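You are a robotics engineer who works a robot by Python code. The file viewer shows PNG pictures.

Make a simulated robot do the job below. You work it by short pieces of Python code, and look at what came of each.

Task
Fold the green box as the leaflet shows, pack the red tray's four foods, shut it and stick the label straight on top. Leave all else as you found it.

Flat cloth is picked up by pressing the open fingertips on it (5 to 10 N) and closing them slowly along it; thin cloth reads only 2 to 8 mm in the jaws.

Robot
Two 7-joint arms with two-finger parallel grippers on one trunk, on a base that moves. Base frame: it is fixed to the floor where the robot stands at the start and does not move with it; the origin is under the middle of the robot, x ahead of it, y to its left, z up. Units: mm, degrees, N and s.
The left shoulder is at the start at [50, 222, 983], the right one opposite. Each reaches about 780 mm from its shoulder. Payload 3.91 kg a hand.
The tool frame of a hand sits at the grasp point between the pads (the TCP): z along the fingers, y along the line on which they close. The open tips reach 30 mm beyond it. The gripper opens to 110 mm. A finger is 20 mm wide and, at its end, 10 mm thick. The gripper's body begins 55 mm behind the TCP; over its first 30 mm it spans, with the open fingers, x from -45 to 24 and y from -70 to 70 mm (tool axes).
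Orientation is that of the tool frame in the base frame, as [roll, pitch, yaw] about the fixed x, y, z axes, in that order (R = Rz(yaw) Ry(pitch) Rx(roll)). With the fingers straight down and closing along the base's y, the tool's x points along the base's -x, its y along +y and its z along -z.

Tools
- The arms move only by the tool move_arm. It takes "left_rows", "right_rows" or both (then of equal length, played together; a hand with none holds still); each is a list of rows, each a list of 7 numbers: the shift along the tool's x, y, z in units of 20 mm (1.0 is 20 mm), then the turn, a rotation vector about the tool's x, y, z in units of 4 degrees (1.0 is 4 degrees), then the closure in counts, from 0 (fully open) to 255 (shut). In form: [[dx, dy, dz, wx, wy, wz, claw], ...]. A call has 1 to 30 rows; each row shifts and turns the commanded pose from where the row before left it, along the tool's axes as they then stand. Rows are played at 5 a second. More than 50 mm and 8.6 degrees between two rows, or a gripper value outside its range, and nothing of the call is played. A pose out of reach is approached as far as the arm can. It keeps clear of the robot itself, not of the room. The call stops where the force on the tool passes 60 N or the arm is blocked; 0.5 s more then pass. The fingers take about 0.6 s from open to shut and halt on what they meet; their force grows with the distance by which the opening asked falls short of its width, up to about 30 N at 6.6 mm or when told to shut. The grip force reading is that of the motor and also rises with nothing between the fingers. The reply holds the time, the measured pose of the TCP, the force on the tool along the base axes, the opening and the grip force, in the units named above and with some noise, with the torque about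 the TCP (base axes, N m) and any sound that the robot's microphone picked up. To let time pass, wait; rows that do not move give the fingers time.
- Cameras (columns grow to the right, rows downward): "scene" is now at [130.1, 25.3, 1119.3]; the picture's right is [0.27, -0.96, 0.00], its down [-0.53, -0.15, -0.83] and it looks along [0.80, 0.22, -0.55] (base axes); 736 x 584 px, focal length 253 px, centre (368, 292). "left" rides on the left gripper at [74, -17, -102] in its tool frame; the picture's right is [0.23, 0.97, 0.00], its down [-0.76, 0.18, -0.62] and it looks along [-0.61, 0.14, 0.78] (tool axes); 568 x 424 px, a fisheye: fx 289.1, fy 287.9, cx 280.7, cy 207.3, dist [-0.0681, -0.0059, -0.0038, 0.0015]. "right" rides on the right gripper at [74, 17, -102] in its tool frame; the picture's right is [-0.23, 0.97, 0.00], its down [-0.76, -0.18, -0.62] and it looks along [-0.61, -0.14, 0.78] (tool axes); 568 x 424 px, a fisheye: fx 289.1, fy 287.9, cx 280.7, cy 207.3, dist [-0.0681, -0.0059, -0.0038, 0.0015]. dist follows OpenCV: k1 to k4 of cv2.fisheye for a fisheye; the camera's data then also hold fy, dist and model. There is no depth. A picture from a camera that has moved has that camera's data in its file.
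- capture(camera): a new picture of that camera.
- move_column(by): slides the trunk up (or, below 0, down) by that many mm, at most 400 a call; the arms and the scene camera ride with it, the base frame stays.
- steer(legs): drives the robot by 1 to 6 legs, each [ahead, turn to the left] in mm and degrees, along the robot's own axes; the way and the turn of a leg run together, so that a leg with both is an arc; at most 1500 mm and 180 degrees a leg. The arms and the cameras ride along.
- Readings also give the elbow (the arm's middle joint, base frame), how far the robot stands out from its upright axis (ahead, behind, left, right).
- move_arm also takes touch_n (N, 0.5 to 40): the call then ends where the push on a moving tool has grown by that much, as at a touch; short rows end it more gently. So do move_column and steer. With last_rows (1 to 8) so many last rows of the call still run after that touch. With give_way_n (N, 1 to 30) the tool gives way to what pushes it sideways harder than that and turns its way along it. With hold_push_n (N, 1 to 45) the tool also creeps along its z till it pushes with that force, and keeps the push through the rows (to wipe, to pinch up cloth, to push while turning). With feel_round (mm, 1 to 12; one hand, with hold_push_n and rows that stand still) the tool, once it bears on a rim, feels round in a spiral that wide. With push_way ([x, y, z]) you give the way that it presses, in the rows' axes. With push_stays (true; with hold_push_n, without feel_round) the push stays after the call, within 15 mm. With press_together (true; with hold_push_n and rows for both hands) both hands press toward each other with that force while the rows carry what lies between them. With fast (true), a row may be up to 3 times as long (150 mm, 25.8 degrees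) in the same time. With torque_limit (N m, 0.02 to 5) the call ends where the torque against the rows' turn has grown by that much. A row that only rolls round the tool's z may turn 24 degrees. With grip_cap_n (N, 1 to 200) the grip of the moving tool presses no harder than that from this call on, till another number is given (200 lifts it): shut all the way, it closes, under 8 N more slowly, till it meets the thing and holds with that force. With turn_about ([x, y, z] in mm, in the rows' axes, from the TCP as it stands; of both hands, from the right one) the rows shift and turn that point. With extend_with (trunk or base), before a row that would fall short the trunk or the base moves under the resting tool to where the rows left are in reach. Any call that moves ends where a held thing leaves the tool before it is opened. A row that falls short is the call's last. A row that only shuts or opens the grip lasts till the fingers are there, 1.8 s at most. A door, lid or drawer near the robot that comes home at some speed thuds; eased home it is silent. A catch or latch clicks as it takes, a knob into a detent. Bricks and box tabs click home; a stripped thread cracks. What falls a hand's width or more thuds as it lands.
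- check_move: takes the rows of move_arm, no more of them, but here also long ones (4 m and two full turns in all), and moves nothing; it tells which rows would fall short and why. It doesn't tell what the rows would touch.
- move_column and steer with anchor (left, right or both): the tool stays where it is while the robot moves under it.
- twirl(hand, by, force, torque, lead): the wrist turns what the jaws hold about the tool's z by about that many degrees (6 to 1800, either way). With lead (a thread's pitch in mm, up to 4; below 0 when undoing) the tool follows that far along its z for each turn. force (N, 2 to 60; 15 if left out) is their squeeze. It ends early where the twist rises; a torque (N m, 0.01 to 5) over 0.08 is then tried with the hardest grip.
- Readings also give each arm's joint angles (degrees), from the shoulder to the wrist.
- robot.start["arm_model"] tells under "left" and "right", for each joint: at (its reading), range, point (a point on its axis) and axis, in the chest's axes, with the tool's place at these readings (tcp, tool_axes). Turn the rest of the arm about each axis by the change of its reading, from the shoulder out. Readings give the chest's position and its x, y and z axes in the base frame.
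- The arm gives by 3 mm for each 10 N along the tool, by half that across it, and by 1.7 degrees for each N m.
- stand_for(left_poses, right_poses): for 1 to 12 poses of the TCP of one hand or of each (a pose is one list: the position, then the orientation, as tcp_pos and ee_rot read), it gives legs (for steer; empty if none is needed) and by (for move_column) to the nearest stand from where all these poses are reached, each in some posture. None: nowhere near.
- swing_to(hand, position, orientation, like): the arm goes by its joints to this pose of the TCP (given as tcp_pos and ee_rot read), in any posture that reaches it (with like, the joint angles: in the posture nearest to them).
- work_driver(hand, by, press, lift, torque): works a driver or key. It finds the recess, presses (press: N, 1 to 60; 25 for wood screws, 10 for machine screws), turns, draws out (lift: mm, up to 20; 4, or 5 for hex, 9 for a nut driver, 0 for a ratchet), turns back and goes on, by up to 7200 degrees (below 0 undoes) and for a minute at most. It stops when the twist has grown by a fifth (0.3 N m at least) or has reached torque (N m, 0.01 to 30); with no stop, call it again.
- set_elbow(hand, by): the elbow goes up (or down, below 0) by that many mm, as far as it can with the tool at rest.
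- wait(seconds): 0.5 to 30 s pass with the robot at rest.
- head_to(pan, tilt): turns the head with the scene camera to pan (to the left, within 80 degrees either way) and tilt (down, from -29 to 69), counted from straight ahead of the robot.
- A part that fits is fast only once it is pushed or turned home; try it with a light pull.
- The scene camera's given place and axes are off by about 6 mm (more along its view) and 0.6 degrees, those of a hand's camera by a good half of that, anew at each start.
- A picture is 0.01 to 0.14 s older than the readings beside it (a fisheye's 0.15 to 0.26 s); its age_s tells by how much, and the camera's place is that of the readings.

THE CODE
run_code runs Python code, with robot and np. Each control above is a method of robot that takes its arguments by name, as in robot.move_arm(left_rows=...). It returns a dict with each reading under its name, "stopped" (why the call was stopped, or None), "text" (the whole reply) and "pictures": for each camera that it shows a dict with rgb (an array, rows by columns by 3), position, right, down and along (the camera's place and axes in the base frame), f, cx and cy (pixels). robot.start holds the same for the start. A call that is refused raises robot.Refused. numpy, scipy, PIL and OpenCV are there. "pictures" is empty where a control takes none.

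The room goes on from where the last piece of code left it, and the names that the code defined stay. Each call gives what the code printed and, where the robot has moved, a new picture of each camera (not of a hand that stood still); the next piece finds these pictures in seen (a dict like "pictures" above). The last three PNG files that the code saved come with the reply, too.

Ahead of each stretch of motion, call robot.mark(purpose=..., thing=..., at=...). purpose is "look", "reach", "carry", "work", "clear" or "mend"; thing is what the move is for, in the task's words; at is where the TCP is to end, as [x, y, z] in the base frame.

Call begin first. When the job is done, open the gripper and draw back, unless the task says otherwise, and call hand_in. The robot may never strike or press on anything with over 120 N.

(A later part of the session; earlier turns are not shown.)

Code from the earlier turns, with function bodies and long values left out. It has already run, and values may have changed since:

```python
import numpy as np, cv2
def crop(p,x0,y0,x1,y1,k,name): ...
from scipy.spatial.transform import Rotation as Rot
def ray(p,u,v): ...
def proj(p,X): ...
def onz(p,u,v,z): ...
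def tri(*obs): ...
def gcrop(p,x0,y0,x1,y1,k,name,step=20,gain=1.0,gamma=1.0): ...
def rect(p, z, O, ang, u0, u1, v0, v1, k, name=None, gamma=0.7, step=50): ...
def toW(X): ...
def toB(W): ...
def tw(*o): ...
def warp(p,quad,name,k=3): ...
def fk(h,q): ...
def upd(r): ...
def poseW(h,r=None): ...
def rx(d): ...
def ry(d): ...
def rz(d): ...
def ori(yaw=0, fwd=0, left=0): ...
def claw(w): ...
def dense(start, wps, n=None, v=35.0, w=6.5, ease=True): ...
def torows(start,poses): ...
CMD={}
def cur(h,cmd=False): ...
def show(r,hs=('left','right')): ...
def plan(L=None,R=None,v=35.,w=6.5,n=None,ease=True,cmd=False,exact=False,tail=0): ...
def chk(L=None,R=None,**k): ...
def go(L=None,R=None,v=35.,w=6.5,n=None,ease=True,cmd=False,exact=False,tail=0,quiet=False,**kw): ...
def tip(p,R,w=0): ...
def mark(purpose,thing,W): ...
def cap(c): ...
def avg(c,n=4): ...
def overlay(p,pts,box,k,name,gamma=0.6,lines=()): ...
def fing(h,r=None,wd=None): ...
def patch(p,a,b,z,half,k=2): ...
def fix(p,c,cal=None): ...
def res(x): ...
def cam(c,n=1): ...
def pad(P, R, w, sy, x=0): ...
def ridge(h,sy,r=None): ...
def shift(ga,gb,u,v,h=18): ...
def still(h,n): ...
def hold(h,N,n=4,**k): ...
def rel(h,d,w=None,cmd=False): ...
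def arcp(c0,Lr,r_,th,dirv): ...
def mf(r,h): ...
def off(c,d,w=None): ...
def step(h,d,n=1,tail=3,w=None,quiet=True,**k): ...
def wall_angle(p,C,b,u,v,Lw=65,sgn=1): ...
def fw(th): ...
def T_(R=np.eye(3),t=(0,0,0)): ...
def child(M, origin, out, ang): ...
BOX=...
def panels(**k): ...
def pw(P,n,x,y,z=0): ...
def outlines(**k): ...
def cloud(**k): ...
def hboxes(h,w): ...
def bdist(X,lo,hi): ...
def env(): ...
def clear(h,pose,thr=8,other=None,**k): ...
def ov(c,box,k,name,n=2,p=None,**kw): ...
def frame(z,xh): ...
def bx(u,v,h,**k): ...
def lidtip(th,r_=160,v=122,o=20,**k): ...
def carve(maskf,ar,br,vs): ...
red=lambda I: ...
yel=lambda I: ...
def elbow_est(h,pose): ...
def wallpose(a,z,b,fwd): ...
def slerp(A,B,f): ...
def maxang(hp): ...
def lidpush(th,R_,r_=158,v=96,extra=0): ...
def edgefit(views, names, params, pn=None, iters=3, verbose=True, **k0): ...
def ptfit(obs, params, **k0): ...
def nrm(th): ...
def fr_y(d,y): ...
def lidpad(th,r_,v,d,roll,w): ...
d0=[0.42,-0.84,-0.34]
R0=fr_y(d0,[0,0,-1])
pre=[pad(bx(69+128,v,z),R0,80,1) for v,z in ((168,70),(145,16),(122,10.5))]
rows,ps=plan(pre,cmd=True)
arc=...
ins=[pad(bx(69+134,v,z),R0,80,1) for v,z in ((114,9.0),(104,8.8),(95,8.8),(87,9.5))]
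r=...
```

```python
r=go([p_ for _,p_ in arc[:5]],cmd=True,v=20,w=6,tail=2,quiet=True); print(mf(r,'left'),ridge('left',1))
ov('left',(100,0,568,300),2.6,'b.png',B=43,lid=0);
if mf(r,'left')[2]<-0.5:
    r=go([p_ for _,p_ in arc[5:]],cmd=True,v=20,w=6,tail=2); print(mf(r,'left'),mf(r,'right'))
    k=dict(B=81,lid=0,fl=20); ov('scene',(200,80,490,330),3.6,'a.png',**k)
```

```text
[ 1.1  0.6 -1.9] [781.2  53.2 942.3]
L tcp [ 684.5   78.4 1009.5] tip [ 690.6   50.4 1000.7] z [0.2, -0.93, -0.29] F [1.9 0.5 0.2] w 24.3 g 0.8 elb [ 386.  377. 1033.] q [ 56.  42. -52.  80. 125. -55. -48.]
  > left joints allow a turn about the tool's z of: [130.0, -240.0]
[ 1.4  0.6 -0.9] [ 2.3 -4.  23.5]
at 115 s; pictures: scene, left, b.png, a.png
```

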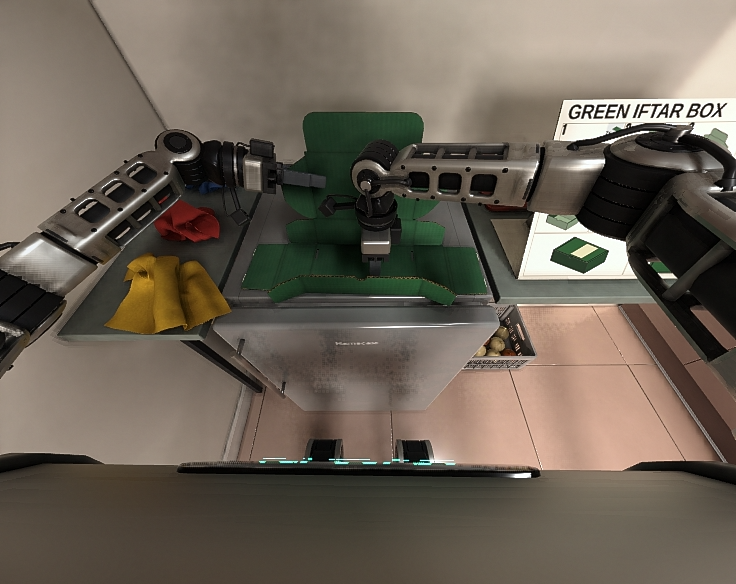

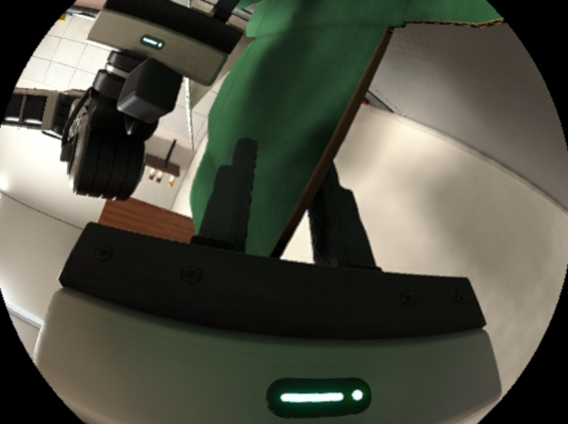

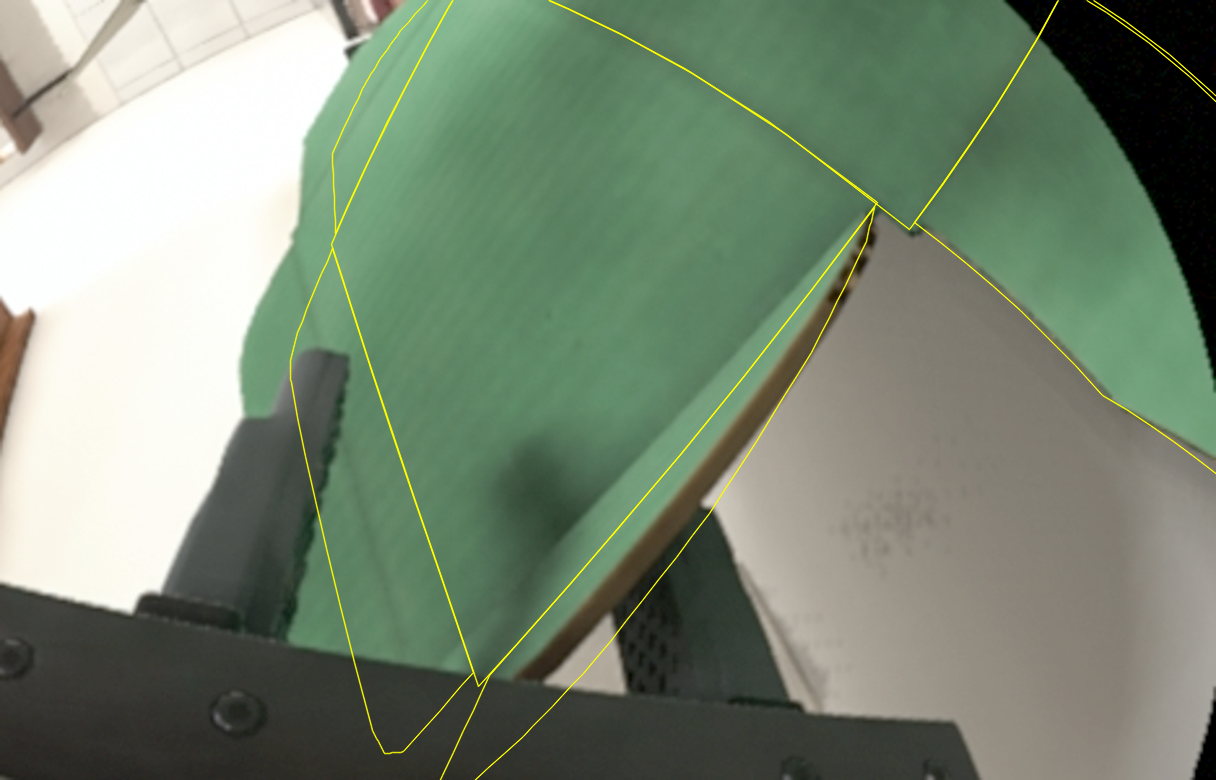

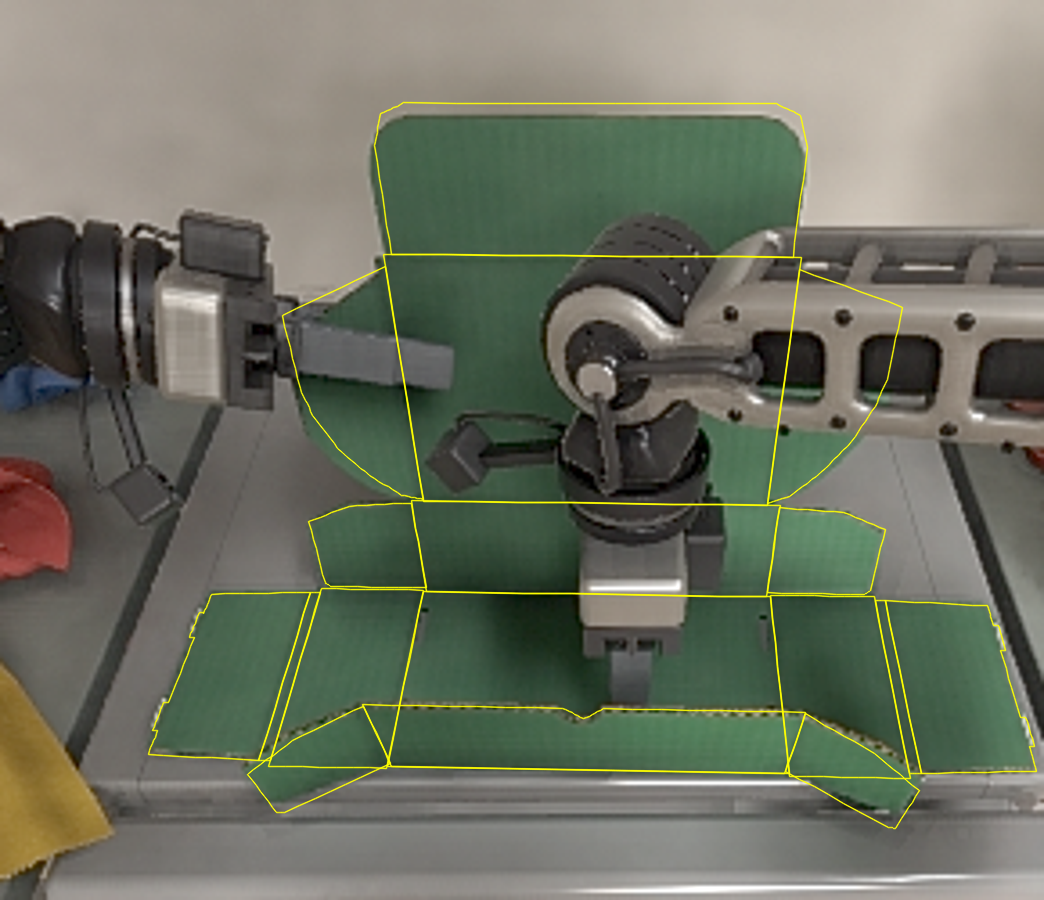

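```python
def lidgrip(B,lid,w,psi=20,rr=83,v=79,shift=0,**k):
    # tips on the lid at rr from its hinge and v from the middle; fingers in the lid's plane
    P=panels(B=B,lid=lid,**k); M=P['lid'][0]; er,n=M[:3,0],M[:3,2]; eb=M[:3,1]
    d=-np.cos(np.radians(psi))*eb-np.sin(np.radians(psi))*er
    R_=fr_y(d,-n); return tip(pw(P,'lid',rr,v)+shift*n,R_,w)
g0=lidgrip(78,6,24,shift=10); g1=lidgrip(78,6,0)
c=cur('left',True); print(c[0],g0[0],np.degrees(Rot.from_matrix(c[1].T@g0[1]).magnitude()))
RHd=ori(fwd=15); 
cR=cur('right'); cR=(cR[0]+[0,0,-13],cR[1],50)
Rw=[(cR[0]+[0,0,35],cR[1],50),tip([585,-75,935],ori(yaw=-85),50),tip([560,-268,965],RHd,110)]
CMD['right']=cR
rows,ps=plan(R=Rw,cmd=True); print([clear('right',q,other=g1,B=78,lid=8,fl=0) for q in ps['right'][3:]])
ov_=[(B,dict(a=602.5+da,b=-22.5,yaw=-1.4*(1-f_))) for B,da,f_ in zip(np.linspace(78,143,9),np.linspace(8,55,9),np.linspace(0,1,9))]
Lp=[lidgrip(B,11,0,z=850,**k) for B,k in ov_]
for (B,k),P_ in zip(ov_,Lp): print(round(B),elbow_est('left',P_),[x for x in clear('left',P_,other=Rw[-1],B=B,lid=11,fl=0,**k).split('; ') if '/lid' not in x and not x.startswith(('tip','fin'))],clear('right',Rw[-1],B=B,lid=11,fl=0,**k))
chk([g0,g1],Rw,cmd=True); chk([g0,g1]+Lp,Rw+[Rw[-1]],cmd=True)
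```

```text
[ 684.4   78.3 1008.8] [ 687.4   82.6 1008.4] 22.56533468567642
['', '', '', '', '', '', '', '', '', '', '', '', '', '', '']
78 (array([ 432.,  353., 1112.]), 528) ['body/fl 3'] 
86 (array([ 414.,  377., 1112.]), 503) ['body/fl 3'] 
94 (array([ 397.,  396., 1109.]), 478) ['body/fl 3'] 
102 (array([ 380.,  410., 1105.]), 455) ['body/fl 3'] 
110 (array([ 365.,  422., 1098.]), 435) ['body/fl 3'] 
119 (array([ 351.,  430., 1089.]), 420) ['body/fl 3'] 
127 (array([ 338.,  435., 1079.]), 409) ['body/fl 3'] 
135 (array([ 328.,  437., 1066.]), 403) ['body/eFL 1', 'body/fl 3'] 
143 (array([ 321.,  436., 1053.]), 404) ['body/eFL -8', 'body/fl 3', 'cam/iL 5', 'cam/table 6', 'cam/ycloth -0', 'wrist/ycloth 4'] 
check(18): every row is in reach
check(18): every row is in reach
at 115 s; pictures: scene
```

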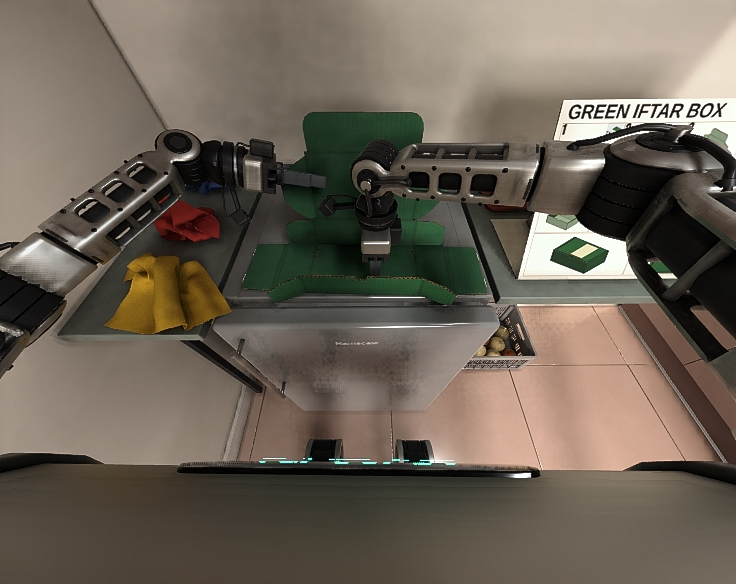

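```python
PSI=28
g0=lidgrip(78,6,24,psi=PSI,shift=10,v=82); g1=lidgrip(78,6,0,psi=PSI,v=82)
ov_=[(B,dict(a=602.5+da,b=-22.5,yaw=-1.4*(1-f_))) for B,da,f_ in zip(np.linspace(78,117,6),np.linspace(6,55,6),np.linspace(0,1,6))]
Lp=[lidgrip(B,11,0,psi=PSI,v=82,z=850,**k) for B,k in ov_]
kE=dict(a=657.5,b=-22.5,yaw=0); RE=Lp[-1][1]
def lidpress(B,lid,w,R_):
    P=panels(B=B,lid=lid,**kE); n=P['lid'][0][:3,2]
    return pad(pw(P,'lid',83,82)-n*(1.5+10*abs(R_[:,0]@n)),R_,w,1)
for B,lid,w in ((124,10,10),(131,9,14),(137,8,18),(143,8,22)):
    ov_.append((B,kE)); Lp.append(lidpress(B,lid,w,RE))
for (B,k),P_ in zip(ov_,Lp): print(round(B),P_[0],elbow_est('left',P_),[x for x in clear('left',P_,other=Rw[-1],B=B,lid=9,fl=0,**k).split('; ') if '/lid' not in x and '/fl' not in x or x.startswith('body')])
print(clear('left',Lp[-1],B=143,lid=8,fl=0,**kE))
chk([g0,g1]+Lp,Rw+[Rw[-1]],cmd=True)
```

```text
78 [ 695.3   83.9 1010.6] (array([ 432.,  355., 1126.]), 522) ['body/fl 6']
86 [ 682.7   84.8 1011.2] (array([ 416.,  377., 1126.]), 497) ['body/fl 6']
94 [ 670.1   85.4 1008.8] (array([ 400.,  395., 1123.]), 472) ['body/fl 6']
101 [ 658.1   85.8 1003.5] (array([ 384.,  409., 1119.]), 450) ['body/fl 6']
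109 [647.   86.  995.3] (array([ 370.,  420., 1112.]), 430) ['body/fl 6']
117 [637.2  86.  984.4] (array([ 357.,  428., 1102.]), 414) ['body/fl 6']
124 [620.6  86.  973.5] (array([ 346.,  434., 1097.]), 401) ['body/fl 7']
131 [607.2  86.  962. ] (array([ 338.,  438., 1091.]), 391) ['body/fl 7']
137 [596.5  86.  951. ] (array([ 331.,  441., 1085.]), 385) ['body/fl 8']
143 [586.   86.  938.2] (array([ 324.,  443., 1078.]), 380) ['tip-/F -4', 'fin-/F 3', 'tip-/eFL 4', 'fin-/eFL 5']
tip-/F -4; fin-/F 3; tip-/eFL 4; fin-/eFL 5; tip+/lid 2; tip+/fl 5; fin+/fl 6; fin-/fl 5
check(18): every row is in reach
at 115 s; pictures: scene
```

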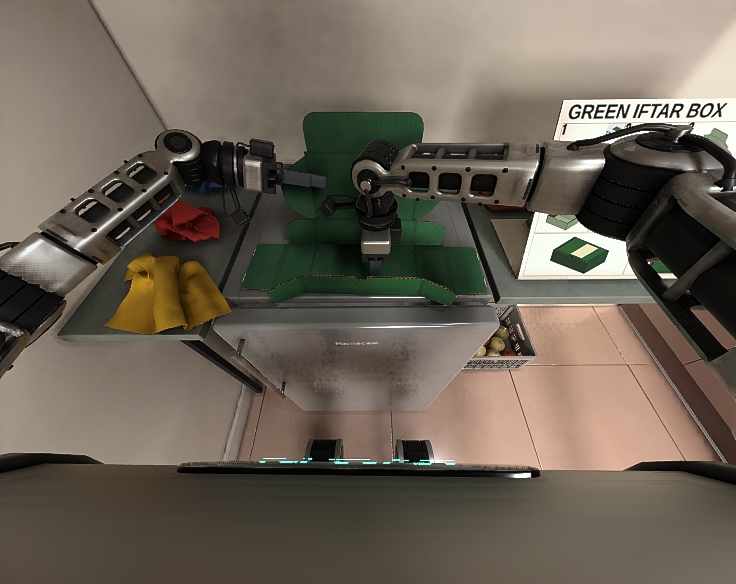

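```python
mark("work","green box back wall",g1[0])
r=go([g0,g1],cmd=True,n=6,tail=2,grip_cap_n=22); print(mf(r,'left'))
mark("clear","green box",Rw[-1][0])
cl=cur('left',True)
r=go([cl,Lp[0],Lp[0]],Rw,cmd=True); print(mf(r,'left'))
k=dict(B=78,lid=11,fl=0,a=608.5); ov('scene',(200,80,490,330),3.6,'a.png',**k);
```

```text
L tcp [ 697.9   82.7 1013.5] tip [695.9  56.2 999.6] z [-0.07, -0.88, -0.46] F [1.1 1.1 0.6] w 2.8 g 18.8 elb [ 435.  328. 1066.] q [ 68.  31. -54.  58. 121. -81. -68.]
  > left joints allow a turn about the tool's z of: [100.0, -250.0]
[ 1.1  0.  -0. ]
L tcp [ 695.9   83.8 1012.7] tip [694.8  57.2 998.7] z [-0.04, -0.88, -0.47] F [-1.  -0.3  4.4] w 2.9 g 18.6 elb [ 431.  338. 1064.] q [ 67.  33. -54.  62. 120. -79. -71.]
R tcp [ 552.  -269.8  993.2] tip [ 559.8 -269.6  964.2] z [0.26, 0.0, -0.97] F [0.2 1.  0.1] w 108.8 g 0.0 elb [ 340. -508. 1166.] q [  96.   62.  -92.  122.  -99.   84. -120.]
  > left joints allow a turn about the tool's z of: [100.0, -260.0]
  > right joints allow a turn about the tool's z of: [290.0, -50.0]
[-1.  -0.3  4.4]
at 121 s; pictures: scene, right, left, a.png
```

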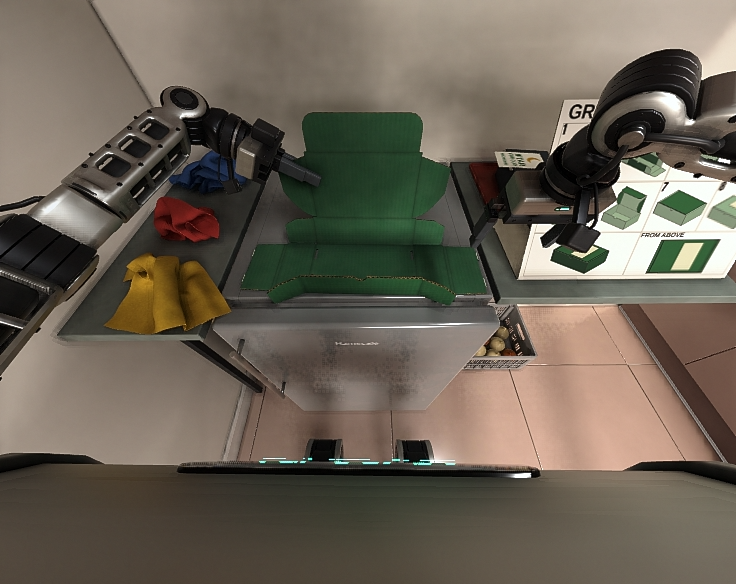

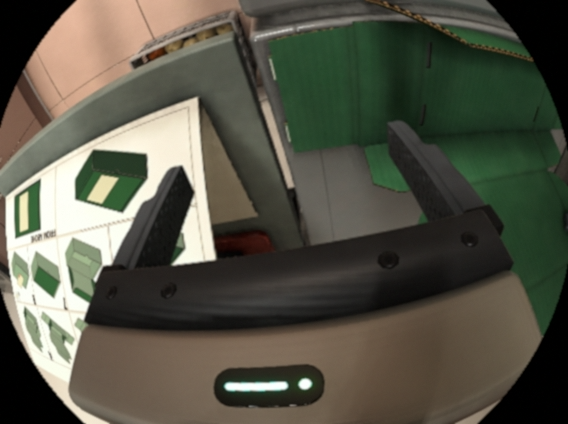

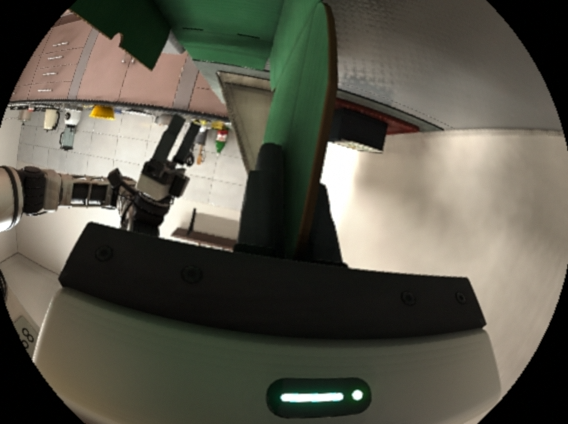

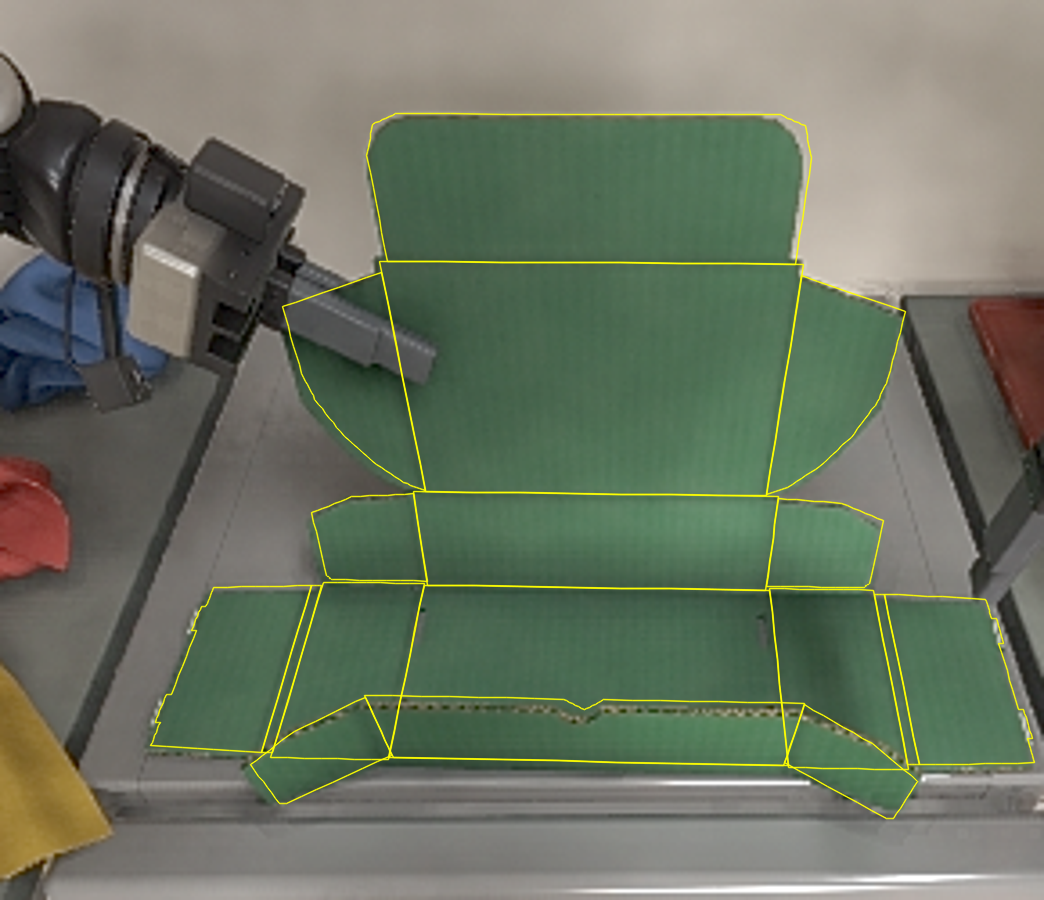

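```python
kE=dict(a=634,b=-22,yaw=0)
sl=[lidgrip(76,14,0,psi=PSI,v=82,z=853,a=606,b=-22.5,yaw=-1.4),lidgrip(76,14,0,psi=PSI,v=82,z=853,**{**kE,'a':636})]
Bs=np.linspace(78,117,6)
Lp=[lidgrip(B,11,0,psi=PSI,v=82,z=851,**kE) for B in Bs]; RE=Lp[-1][1]
L2=[lidpress(B,lid,w,RE) for B,lid,w in ((124,10,7),(131,9,10),(137,8,13),(143,8,16))]
for B,P_ in zip(list(Bs)+[124,131,137,143],Lp+L2): print(round(B),elbow_est('left',P_),[x for x in clear('left',P_,B=B,lid=9,fl=0,**kE).split('; ') if '/lid' not in x and '/fl' not in x])
mark("work","green box back wall",Lp[-1][0])
go(sl,cmd=True,v=10,quiet=True)
r=go(Lp,cmd=True,v=16,w=5,tail=2); print(mf(r,'left'),r['stands out'])
k=dict(B=117,lid=11,fl=0,**kE); ov('scene',(200,130,490,330),4,'a.png',**k); ov('right',(250,0,568,300),3.5,'b.png',**k);
```

```text
78 (array([ 445.,  339., 1127.]), 539) []
86 (array([ 423.,  371., 1126.]), 505) []
94 (array([ 401.,  396., 1124.]), 472) []
101 (array([ 381.,  414., 1119.]), 442) []
109 (array([ 361.,  429., 1112.]), 413) []
117 (array([ 342.,  440., 1103.]), 389) []
124 (array([ 332.,  445., 1097.]), 378) []
131 (array([ 324.,  448., 1091.]), 369) []
137 (array([ 317.,  450., 1085.]), 363) []
143 (array([ 310.,  451., 1079.]), 359) ['tip-/F 2', 'fin-/F 3', 'tip-/eFL 5', 'fin-/eFL 5']
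L tcp [612.7  87.4 985.8] tip [621.3  60.8 974.8] z [0.29, -0.88, -0.37] F [-0.9 -0.8  2.2] w 2.8 g 18.5 elb [ 327.  420. 1026.] q [ 43.  54. -47. 105. 112. -44. -92.]
  > left joints allow a turn about the tool's z of: [80.0, -300.0]
[-0.4 -0.4  1.8] [518.0, 293.0, 528.0, 537.0]
at 125 s; pictures: scene, left, a.png, b.png
```

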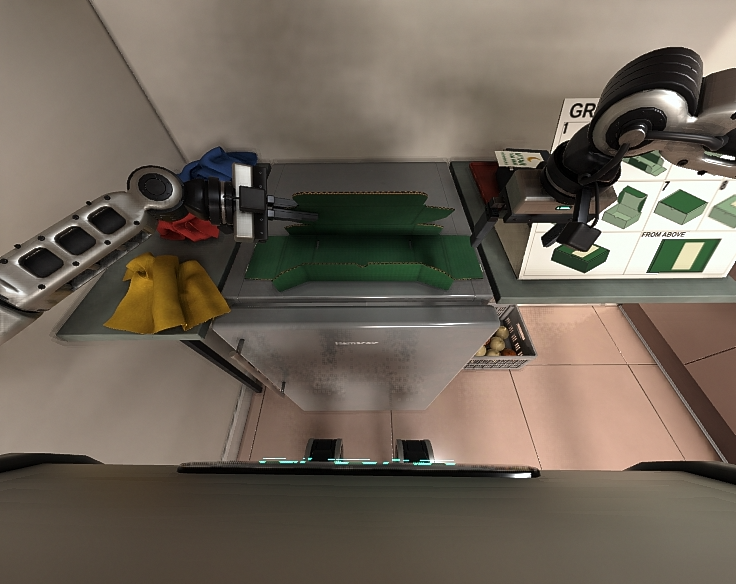

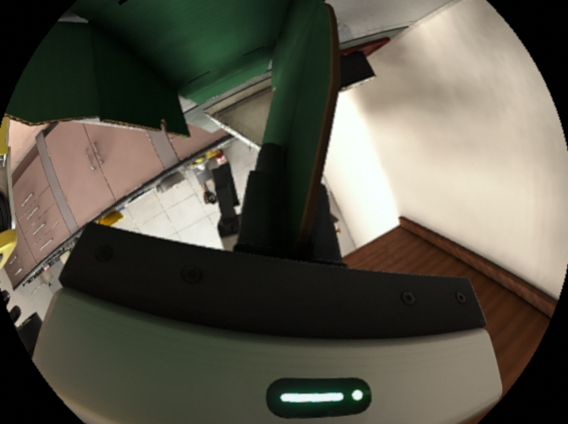

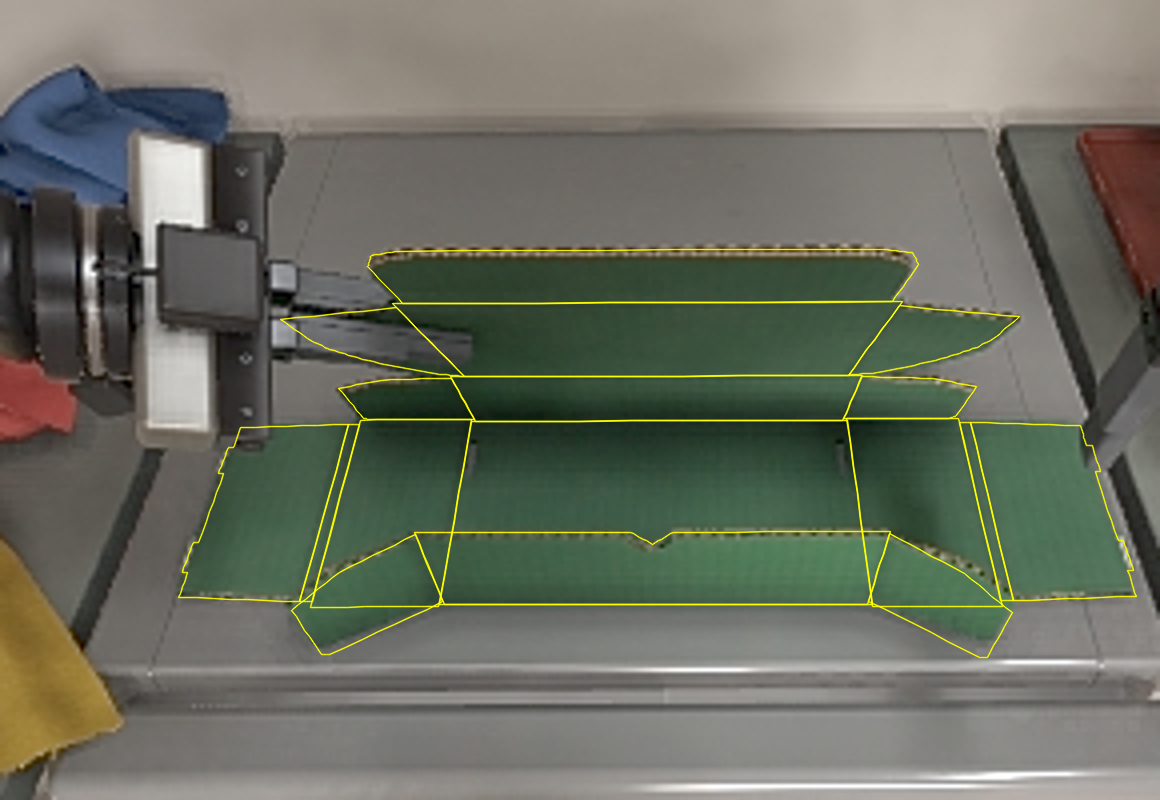

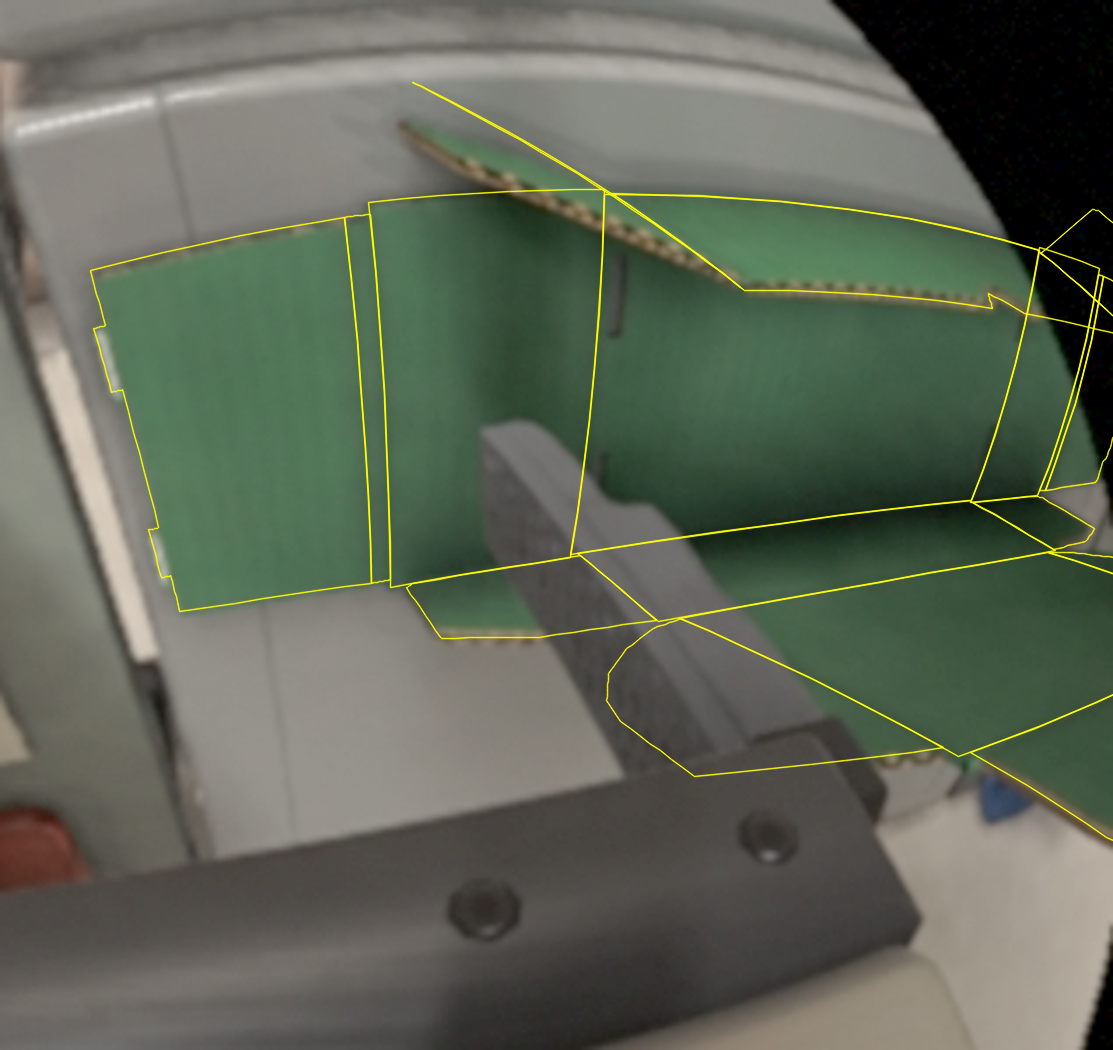

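```python
mark("work","green box back wall",L2[-1][0])
r=go(L2,exact=True,cmd=True,tail=4); print(mf(r,'left'),r['stands out'])
k=dict(B=143,lid=8,fl=0,**kE); ov('scene',(200,130,490,330),4,'a.png',**k); ov('right',(250,0,568,300),3.5,'b.png',**k);
```

```text
L tcp [564.3  87.2 944. ] tip [573.1  60.6 933.3] z [0.29, -0.89, -0.36] F [-0.2  0.1  4.2] w 16.9 g 2.9 elb [ 284.  437. 1017.] q [ 31.  59. -46. 113. 112. -36. -98.]
  > left joints allow a turn about the tool's z of: [80.0, -310.0]
[0.4 0.4 6.3] [469.0, 293.0, 543.0, 537.0]
at 127 s; pictures: scene, left, a.png, b.png
```

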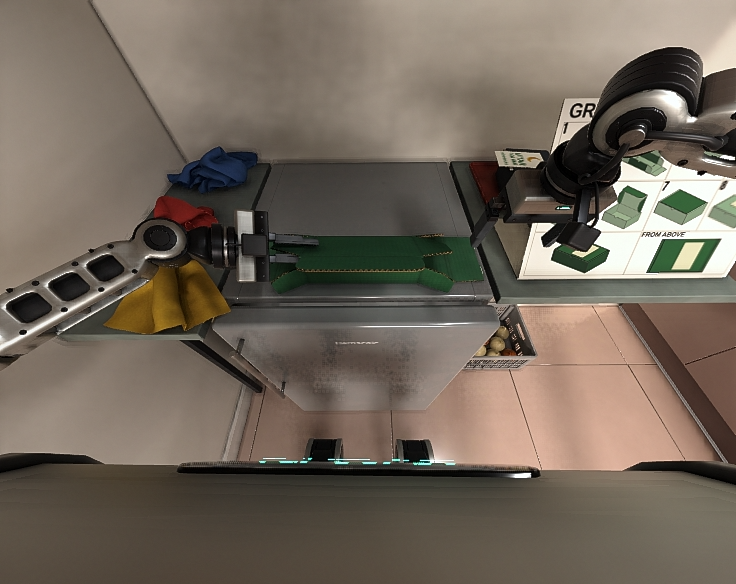

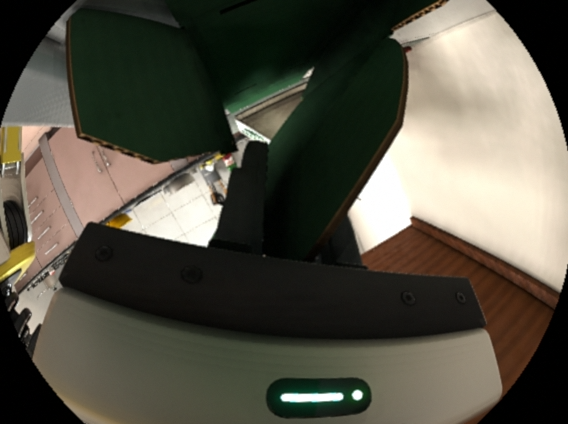

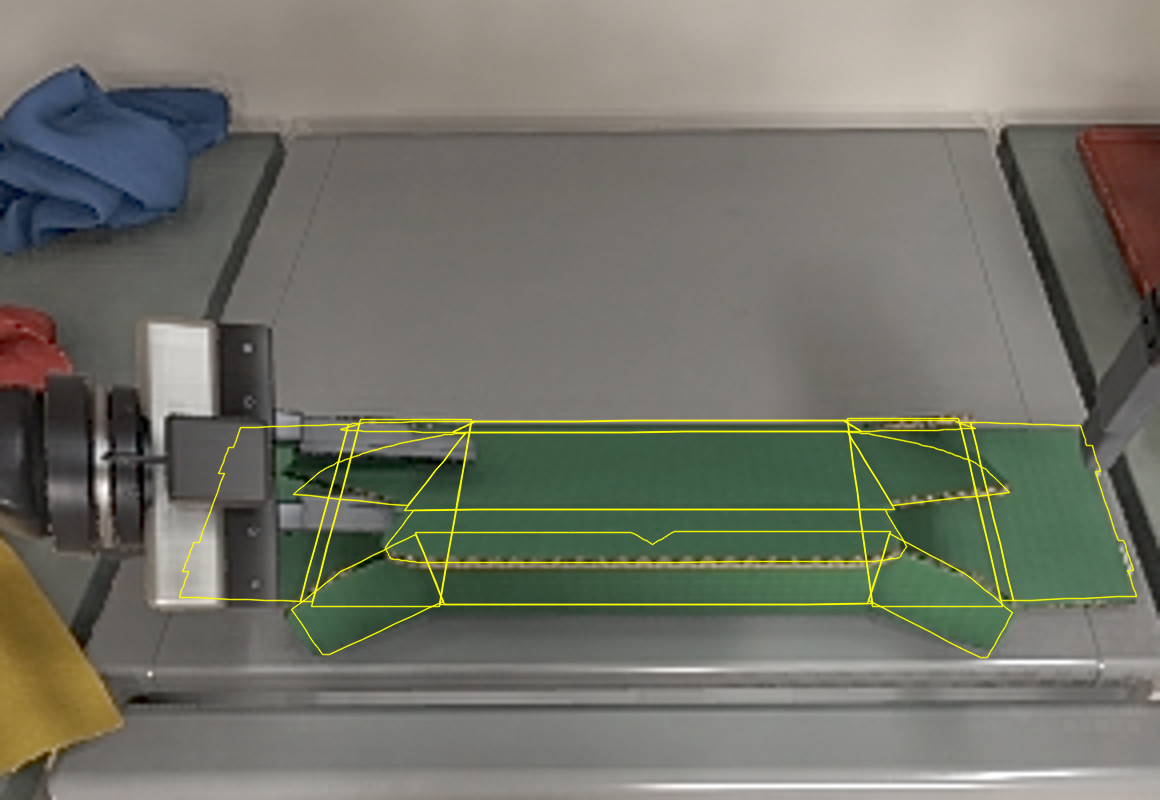

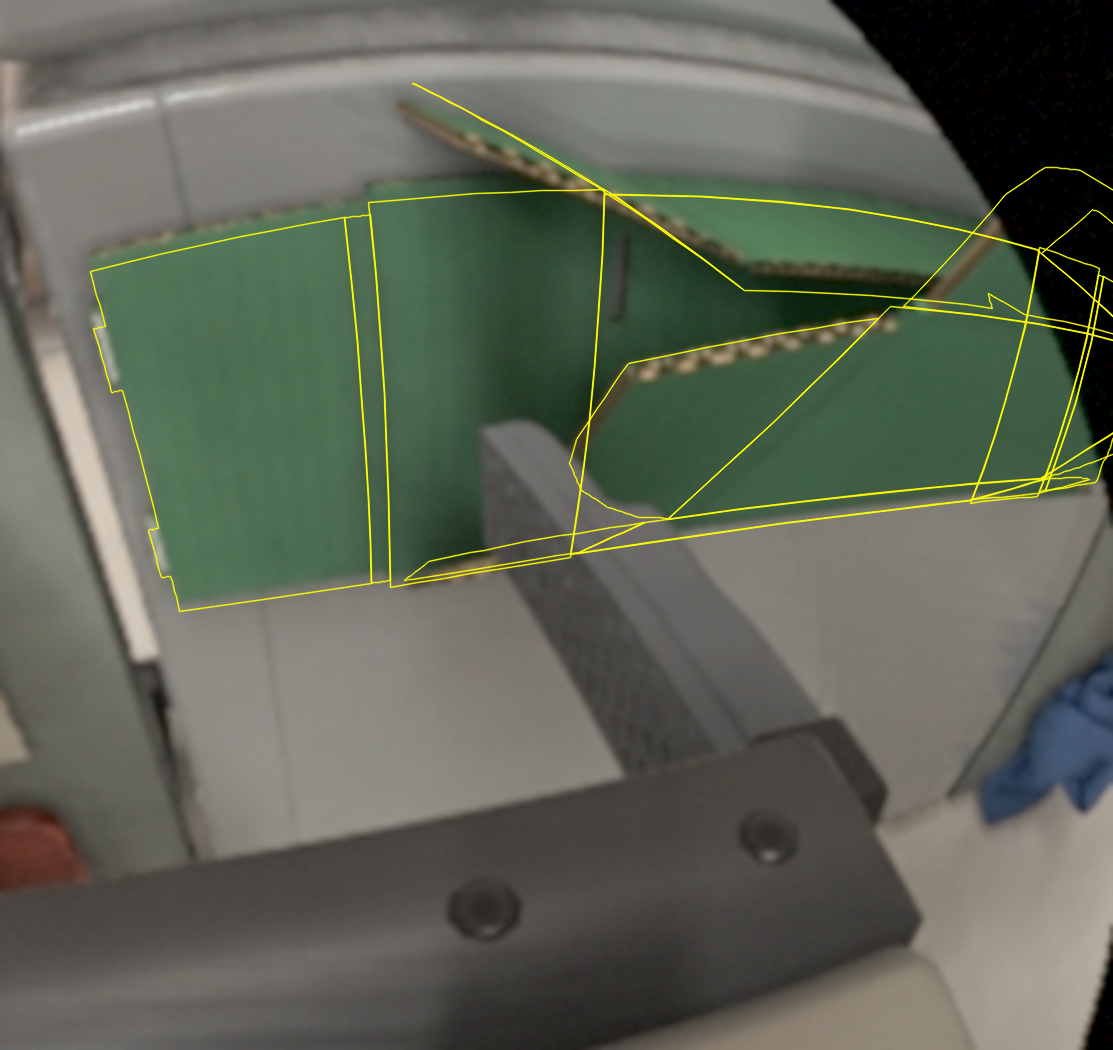

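```python
kM=dict(a=612,b=2,yaw=0)
back=L2[-2::-1]+[(Lp[-1][0],Lp[-1][1],0)]+[lidgrip(B,ld,0,psi=PSI,v=82,z=z,**kE) for B,ld,z in ((106,9,851.5),(95,7,852),(84,5,852.5))]+[lidgrip(73,4,0,psi=PSI,v=82,z=853,**kM)]
print(elbow_est('left',back[-1]))
mark("carry","green box",back[-1][0])
r=go(back,cmd=True,v=20,w=6,tail=1,quiet=True); print(mf(r,'left'))
c=cur('left',True)
r=go([(c[0]+8*-c[1][:,1],c[1],84)],n=3,cmd=True,tail=2,grip_cap_n=200)
BOX.update(kM); BOX.update(B=73,lid=4,fl=35,eFL=-22,eFR=-25)
ov('scene',(200,80,490,330),3.6,'a.png'); ov('right',(250,0,568,300),3.5,'b.png');
```

```text
(array([ 456.,  313., 1123.]), 565)
[-0.6  0.8  0.1]
L tcp [ 714.7  110.1 1012.5] tip [711.5  83.6 998.8] z [-0.11, -0.88, -0.46] F [0.6 0.4 0.7] w 84.3 g 0.0 elb [ 449.  314. 1082.] q [ 72.  28. -54.  44. 122. -90. -68.]
  > left joints allow a turn about the tool's z of: [100.0, -250.0]
at 131 s; pictures: scene, left, a.png, b.png
```

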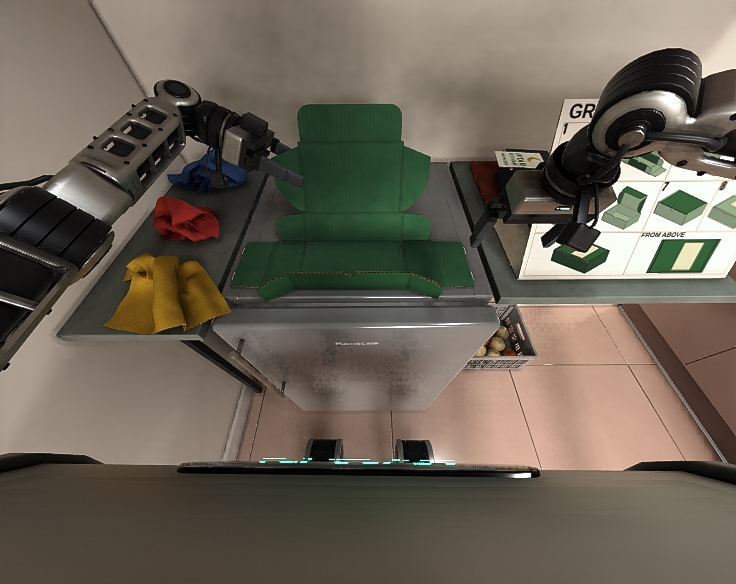

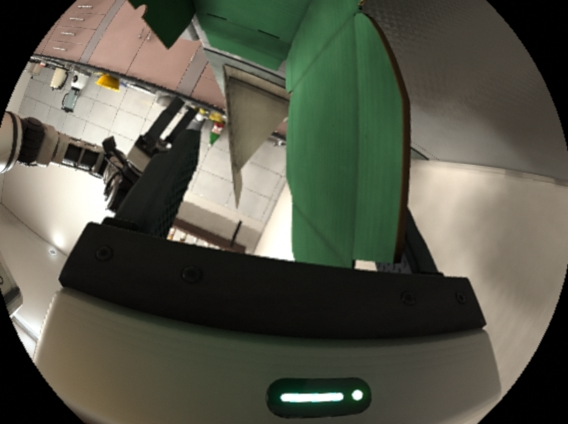

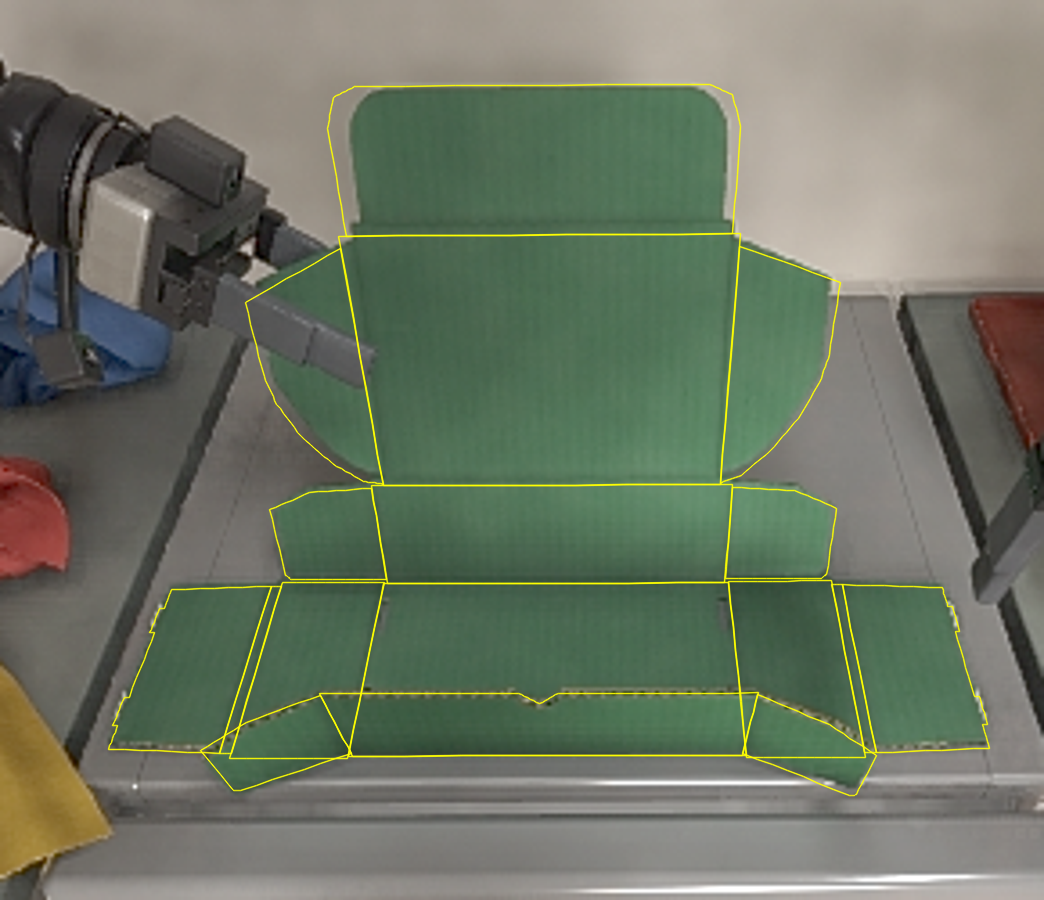

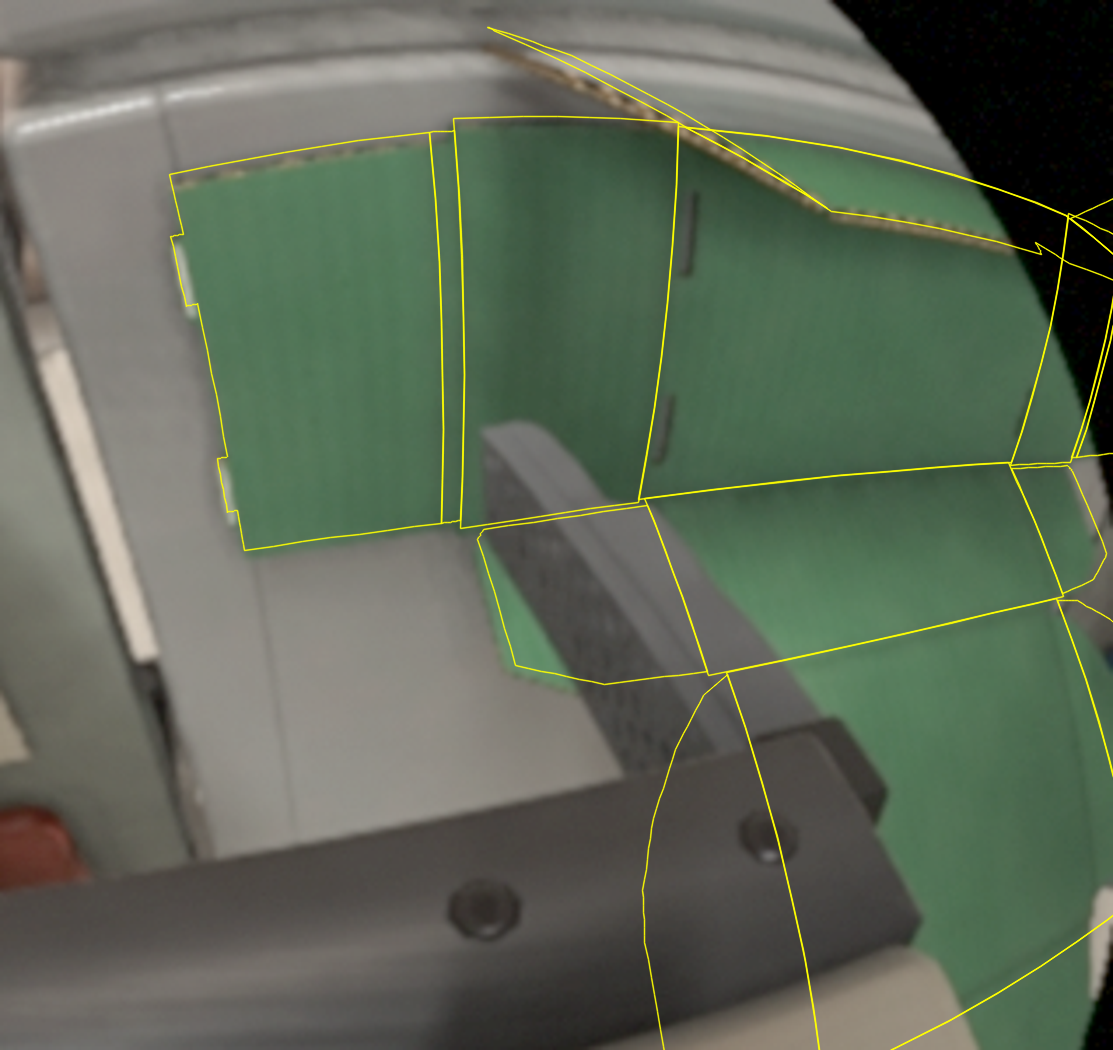

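```python
BOX.update(a=613,b=2,B=67,lid=0,fl=10,eBL=-3,eBR=-4,eFL=-20,eFR=-22,F=84)
def fdist(h,pose,X,parts=('tip+','tip-','fin+','fin-')):
    Y=(X-pose[0])@pose[1]; hb=hboxes(h,pose[2]); return min(bdist(Y,*hb[b_]).min() for b_ in parts)
def earpose(h,ear,phi,tout,fwd,xe=50,gap=0,zmin=7,**k):
    s=1 if h=='left' else -1; R_=rz(BOX['yaw'])@ori(fwd=fwd,left=-s*tout); kk={**k,ear:phi}
    P=panels(**kk); M,poly=P[ear]; sg=np.sign(poly[0][1]); X=cloud(**kk)[ear]
    c=pw(P,ear,xe,sg*3); n=-M[:3,2].copy(); n[2]=0; n/=np.linalg.norm(n)
    low=10*abs(R_[2,0])+11*abs(R_[2,1]); c[2]=max(c[2]-6,BOX['z']+1+zmin+low*0.9)
    for o in np.arange(70,-20,-0.5):
        pose=tip(c+o*n,R_,0)
        if fdist(h,pose,X)<1.5+gap: return pose
    return pose
def backear(h,ear,**k):
    return [(phi,earpose(h,ear,phi,t,f_,xe=xe,gap=g,**k)) for phi,t,f_,xe,g in [(-4,35,0,53,9),(15,35,0,52,0),(35,33,3,51,0),(55,30,6,50,0),(75,27,10,50,0),(95,24,14,50,0),(115,22,17,50,0),(135,20,19,50,0),(152,20,20,50,0),(166,20,20,50,0),(176,20,20,50,0)]]
HR=tip(bx(0,-82,1),RHd,110)
BL=backear('left','eBL')
for phi,P_ in BL: print(phi,P_[0]+30*P_[1][:,2]-bx(0,0,0),elbow_est('left',P_),[x for x in clear('left',P_,other=HR,eBL=phi,thr=6).split('; ') if not (x.startswith(('tip','fin')) and '/eBL' in x)],'|B85',[x for x in clear('left',P_,eBL=phi,thr=2,B=85).split('; ') if not (x.startswith(('tip','fin')) and '/eBL' in x)])
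print(clear('right',HR),'|',clear('right',HR,B=90))
```

```text
-4 [114.  159.3  13.7] (array([ 446.,  329., 1098.]), 558) ['body/fl -0'] |B85 ['']
15 [ 83.2 167.1  13.7] (array([ 421.,  367., 1097.]), 530) [] |B85 ['']
35 [ 59.2 163.4  13.8] (array([ 398.,  394., 1099.]), 493) [] |B85 ['']
55 [ 40.6 150.8  13.8] (array([ 385.,  407., 1102.]), 459) [] |B85 ['body/fl -5']
75 [ 28.6 134.1  15.6] (array([ 380.,  412., 1105.]), 428) [] |B85 []
95 [ 23.4 116.6  16.2] (array([ 383.,  410., 1106.]), 406) [] |B85 []
115 [23.5 99.9 14.5] (array([ 392.,  402., 1105.]), 395) [] |B85 []
135 [28.8 83.7 14.1] (array([ 404.,  389., 1105.]), 394) [] |B85 []
152 [40.3 70.1 14.3] (array([ 415.,  377., 1104.]), 404) [] |B85 []
166 [52.3 62.8 14.3] (array([ 423.,  367., 1104.]), 416) [] |B85 []
176 [62.  60.  14.3] (array([ 427.,  360., 1104.]), 426) ['tip+/B 4', 'tip-/B 5'] |B85 ['tip+/B -0', 'tip-/B -0', 'body/fl -2']
tip+/base -1; tip-/oR -1; tip+/table 0; tip-/table 0 | tip+/base -1; tip-/oR -1; tip+/table 0; tip-/table 0
at 131 s; pictures: none, as the robot has not moved
```

```python
def backear(h,ear,**k):
    return [(phi,earpose(h,ear,phi,t,f_,xe=xe,gap=g,**k)) for phi,t,f_,xe,g in [(-4,40,0,54,9),(15,40,0,52,0),(35,39,3,51,0),(55,37,6,50,0),(75,33,10,50,0),(95,28,14,50,0),(115,24,17,50,0),(135,21,20,50,0),(152,20,22,50,0),(166,20,22,50,0),(178,20,22,50,0)]]
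BL=backear('left','eBL')
c=cur('left',True); s0=BL[0][1]
Lw=[(c[0]-100*c[1][:,2],c[1],84),(s0[0]+[-5,32,45],s0[1],0),s0]
Rw=[tip(bx(0,-90,85),RHd,110),tip(bx(0,-82,10),RHd,110)]
rows,ps=plan(Lw,Rw,cmd=True)
for a_,b_ in list(zip(ps['left'],ps['right'])): print(elbow_est('left',a_),clear('left',a_,other=b_,thr=5),'|',clear('right',b_,thr=5))
chk(Lw,Rw,cmd=True)
```

```text
(array([ 450.,  329., 1127.]), 558)  | 
(array([ 450.,  329., 1135.]), 566)  | 
(array([ 454.,  323., 1143.]), 576)  | 
(array([ 459.,  313., 1147.]), 583)  | 
(array([ 451.,  329., 1144.]), 578)  | 
(array([ 445.,  339., 1142.]), 573)  | 
(array([ 441.,  347., 1139.]), 569)  | 
(array([ 437.,  352., 1136.]), 565)  | 
(array([ 434.,  357., 1134.]), 562)  | 
(array([ 432.,  360., 1132.]), 559)  | 
(array([ 430.,  361., 1129.]), 557)  | 
(array([ 430.,  362., 1127.]), 556)  | 
(array([ 430.,  362., 1125.]), 555)  | 
(array([ 430.,  360., 1122.]), 555)  | 
(array([ 432.,  358., 1119.]), 556)  | 
(array([ 434.,  354., 1117.]), 557)  | 
(array([ 437.,  347., 1110.]), 559)  | 
(array([ 442.,  334., 1097.]), 562)  | 
(array([ 445.,  329., 1092.]), 563)  | 
check(19): every row is in reach
at 131 s; pictures: scene
```

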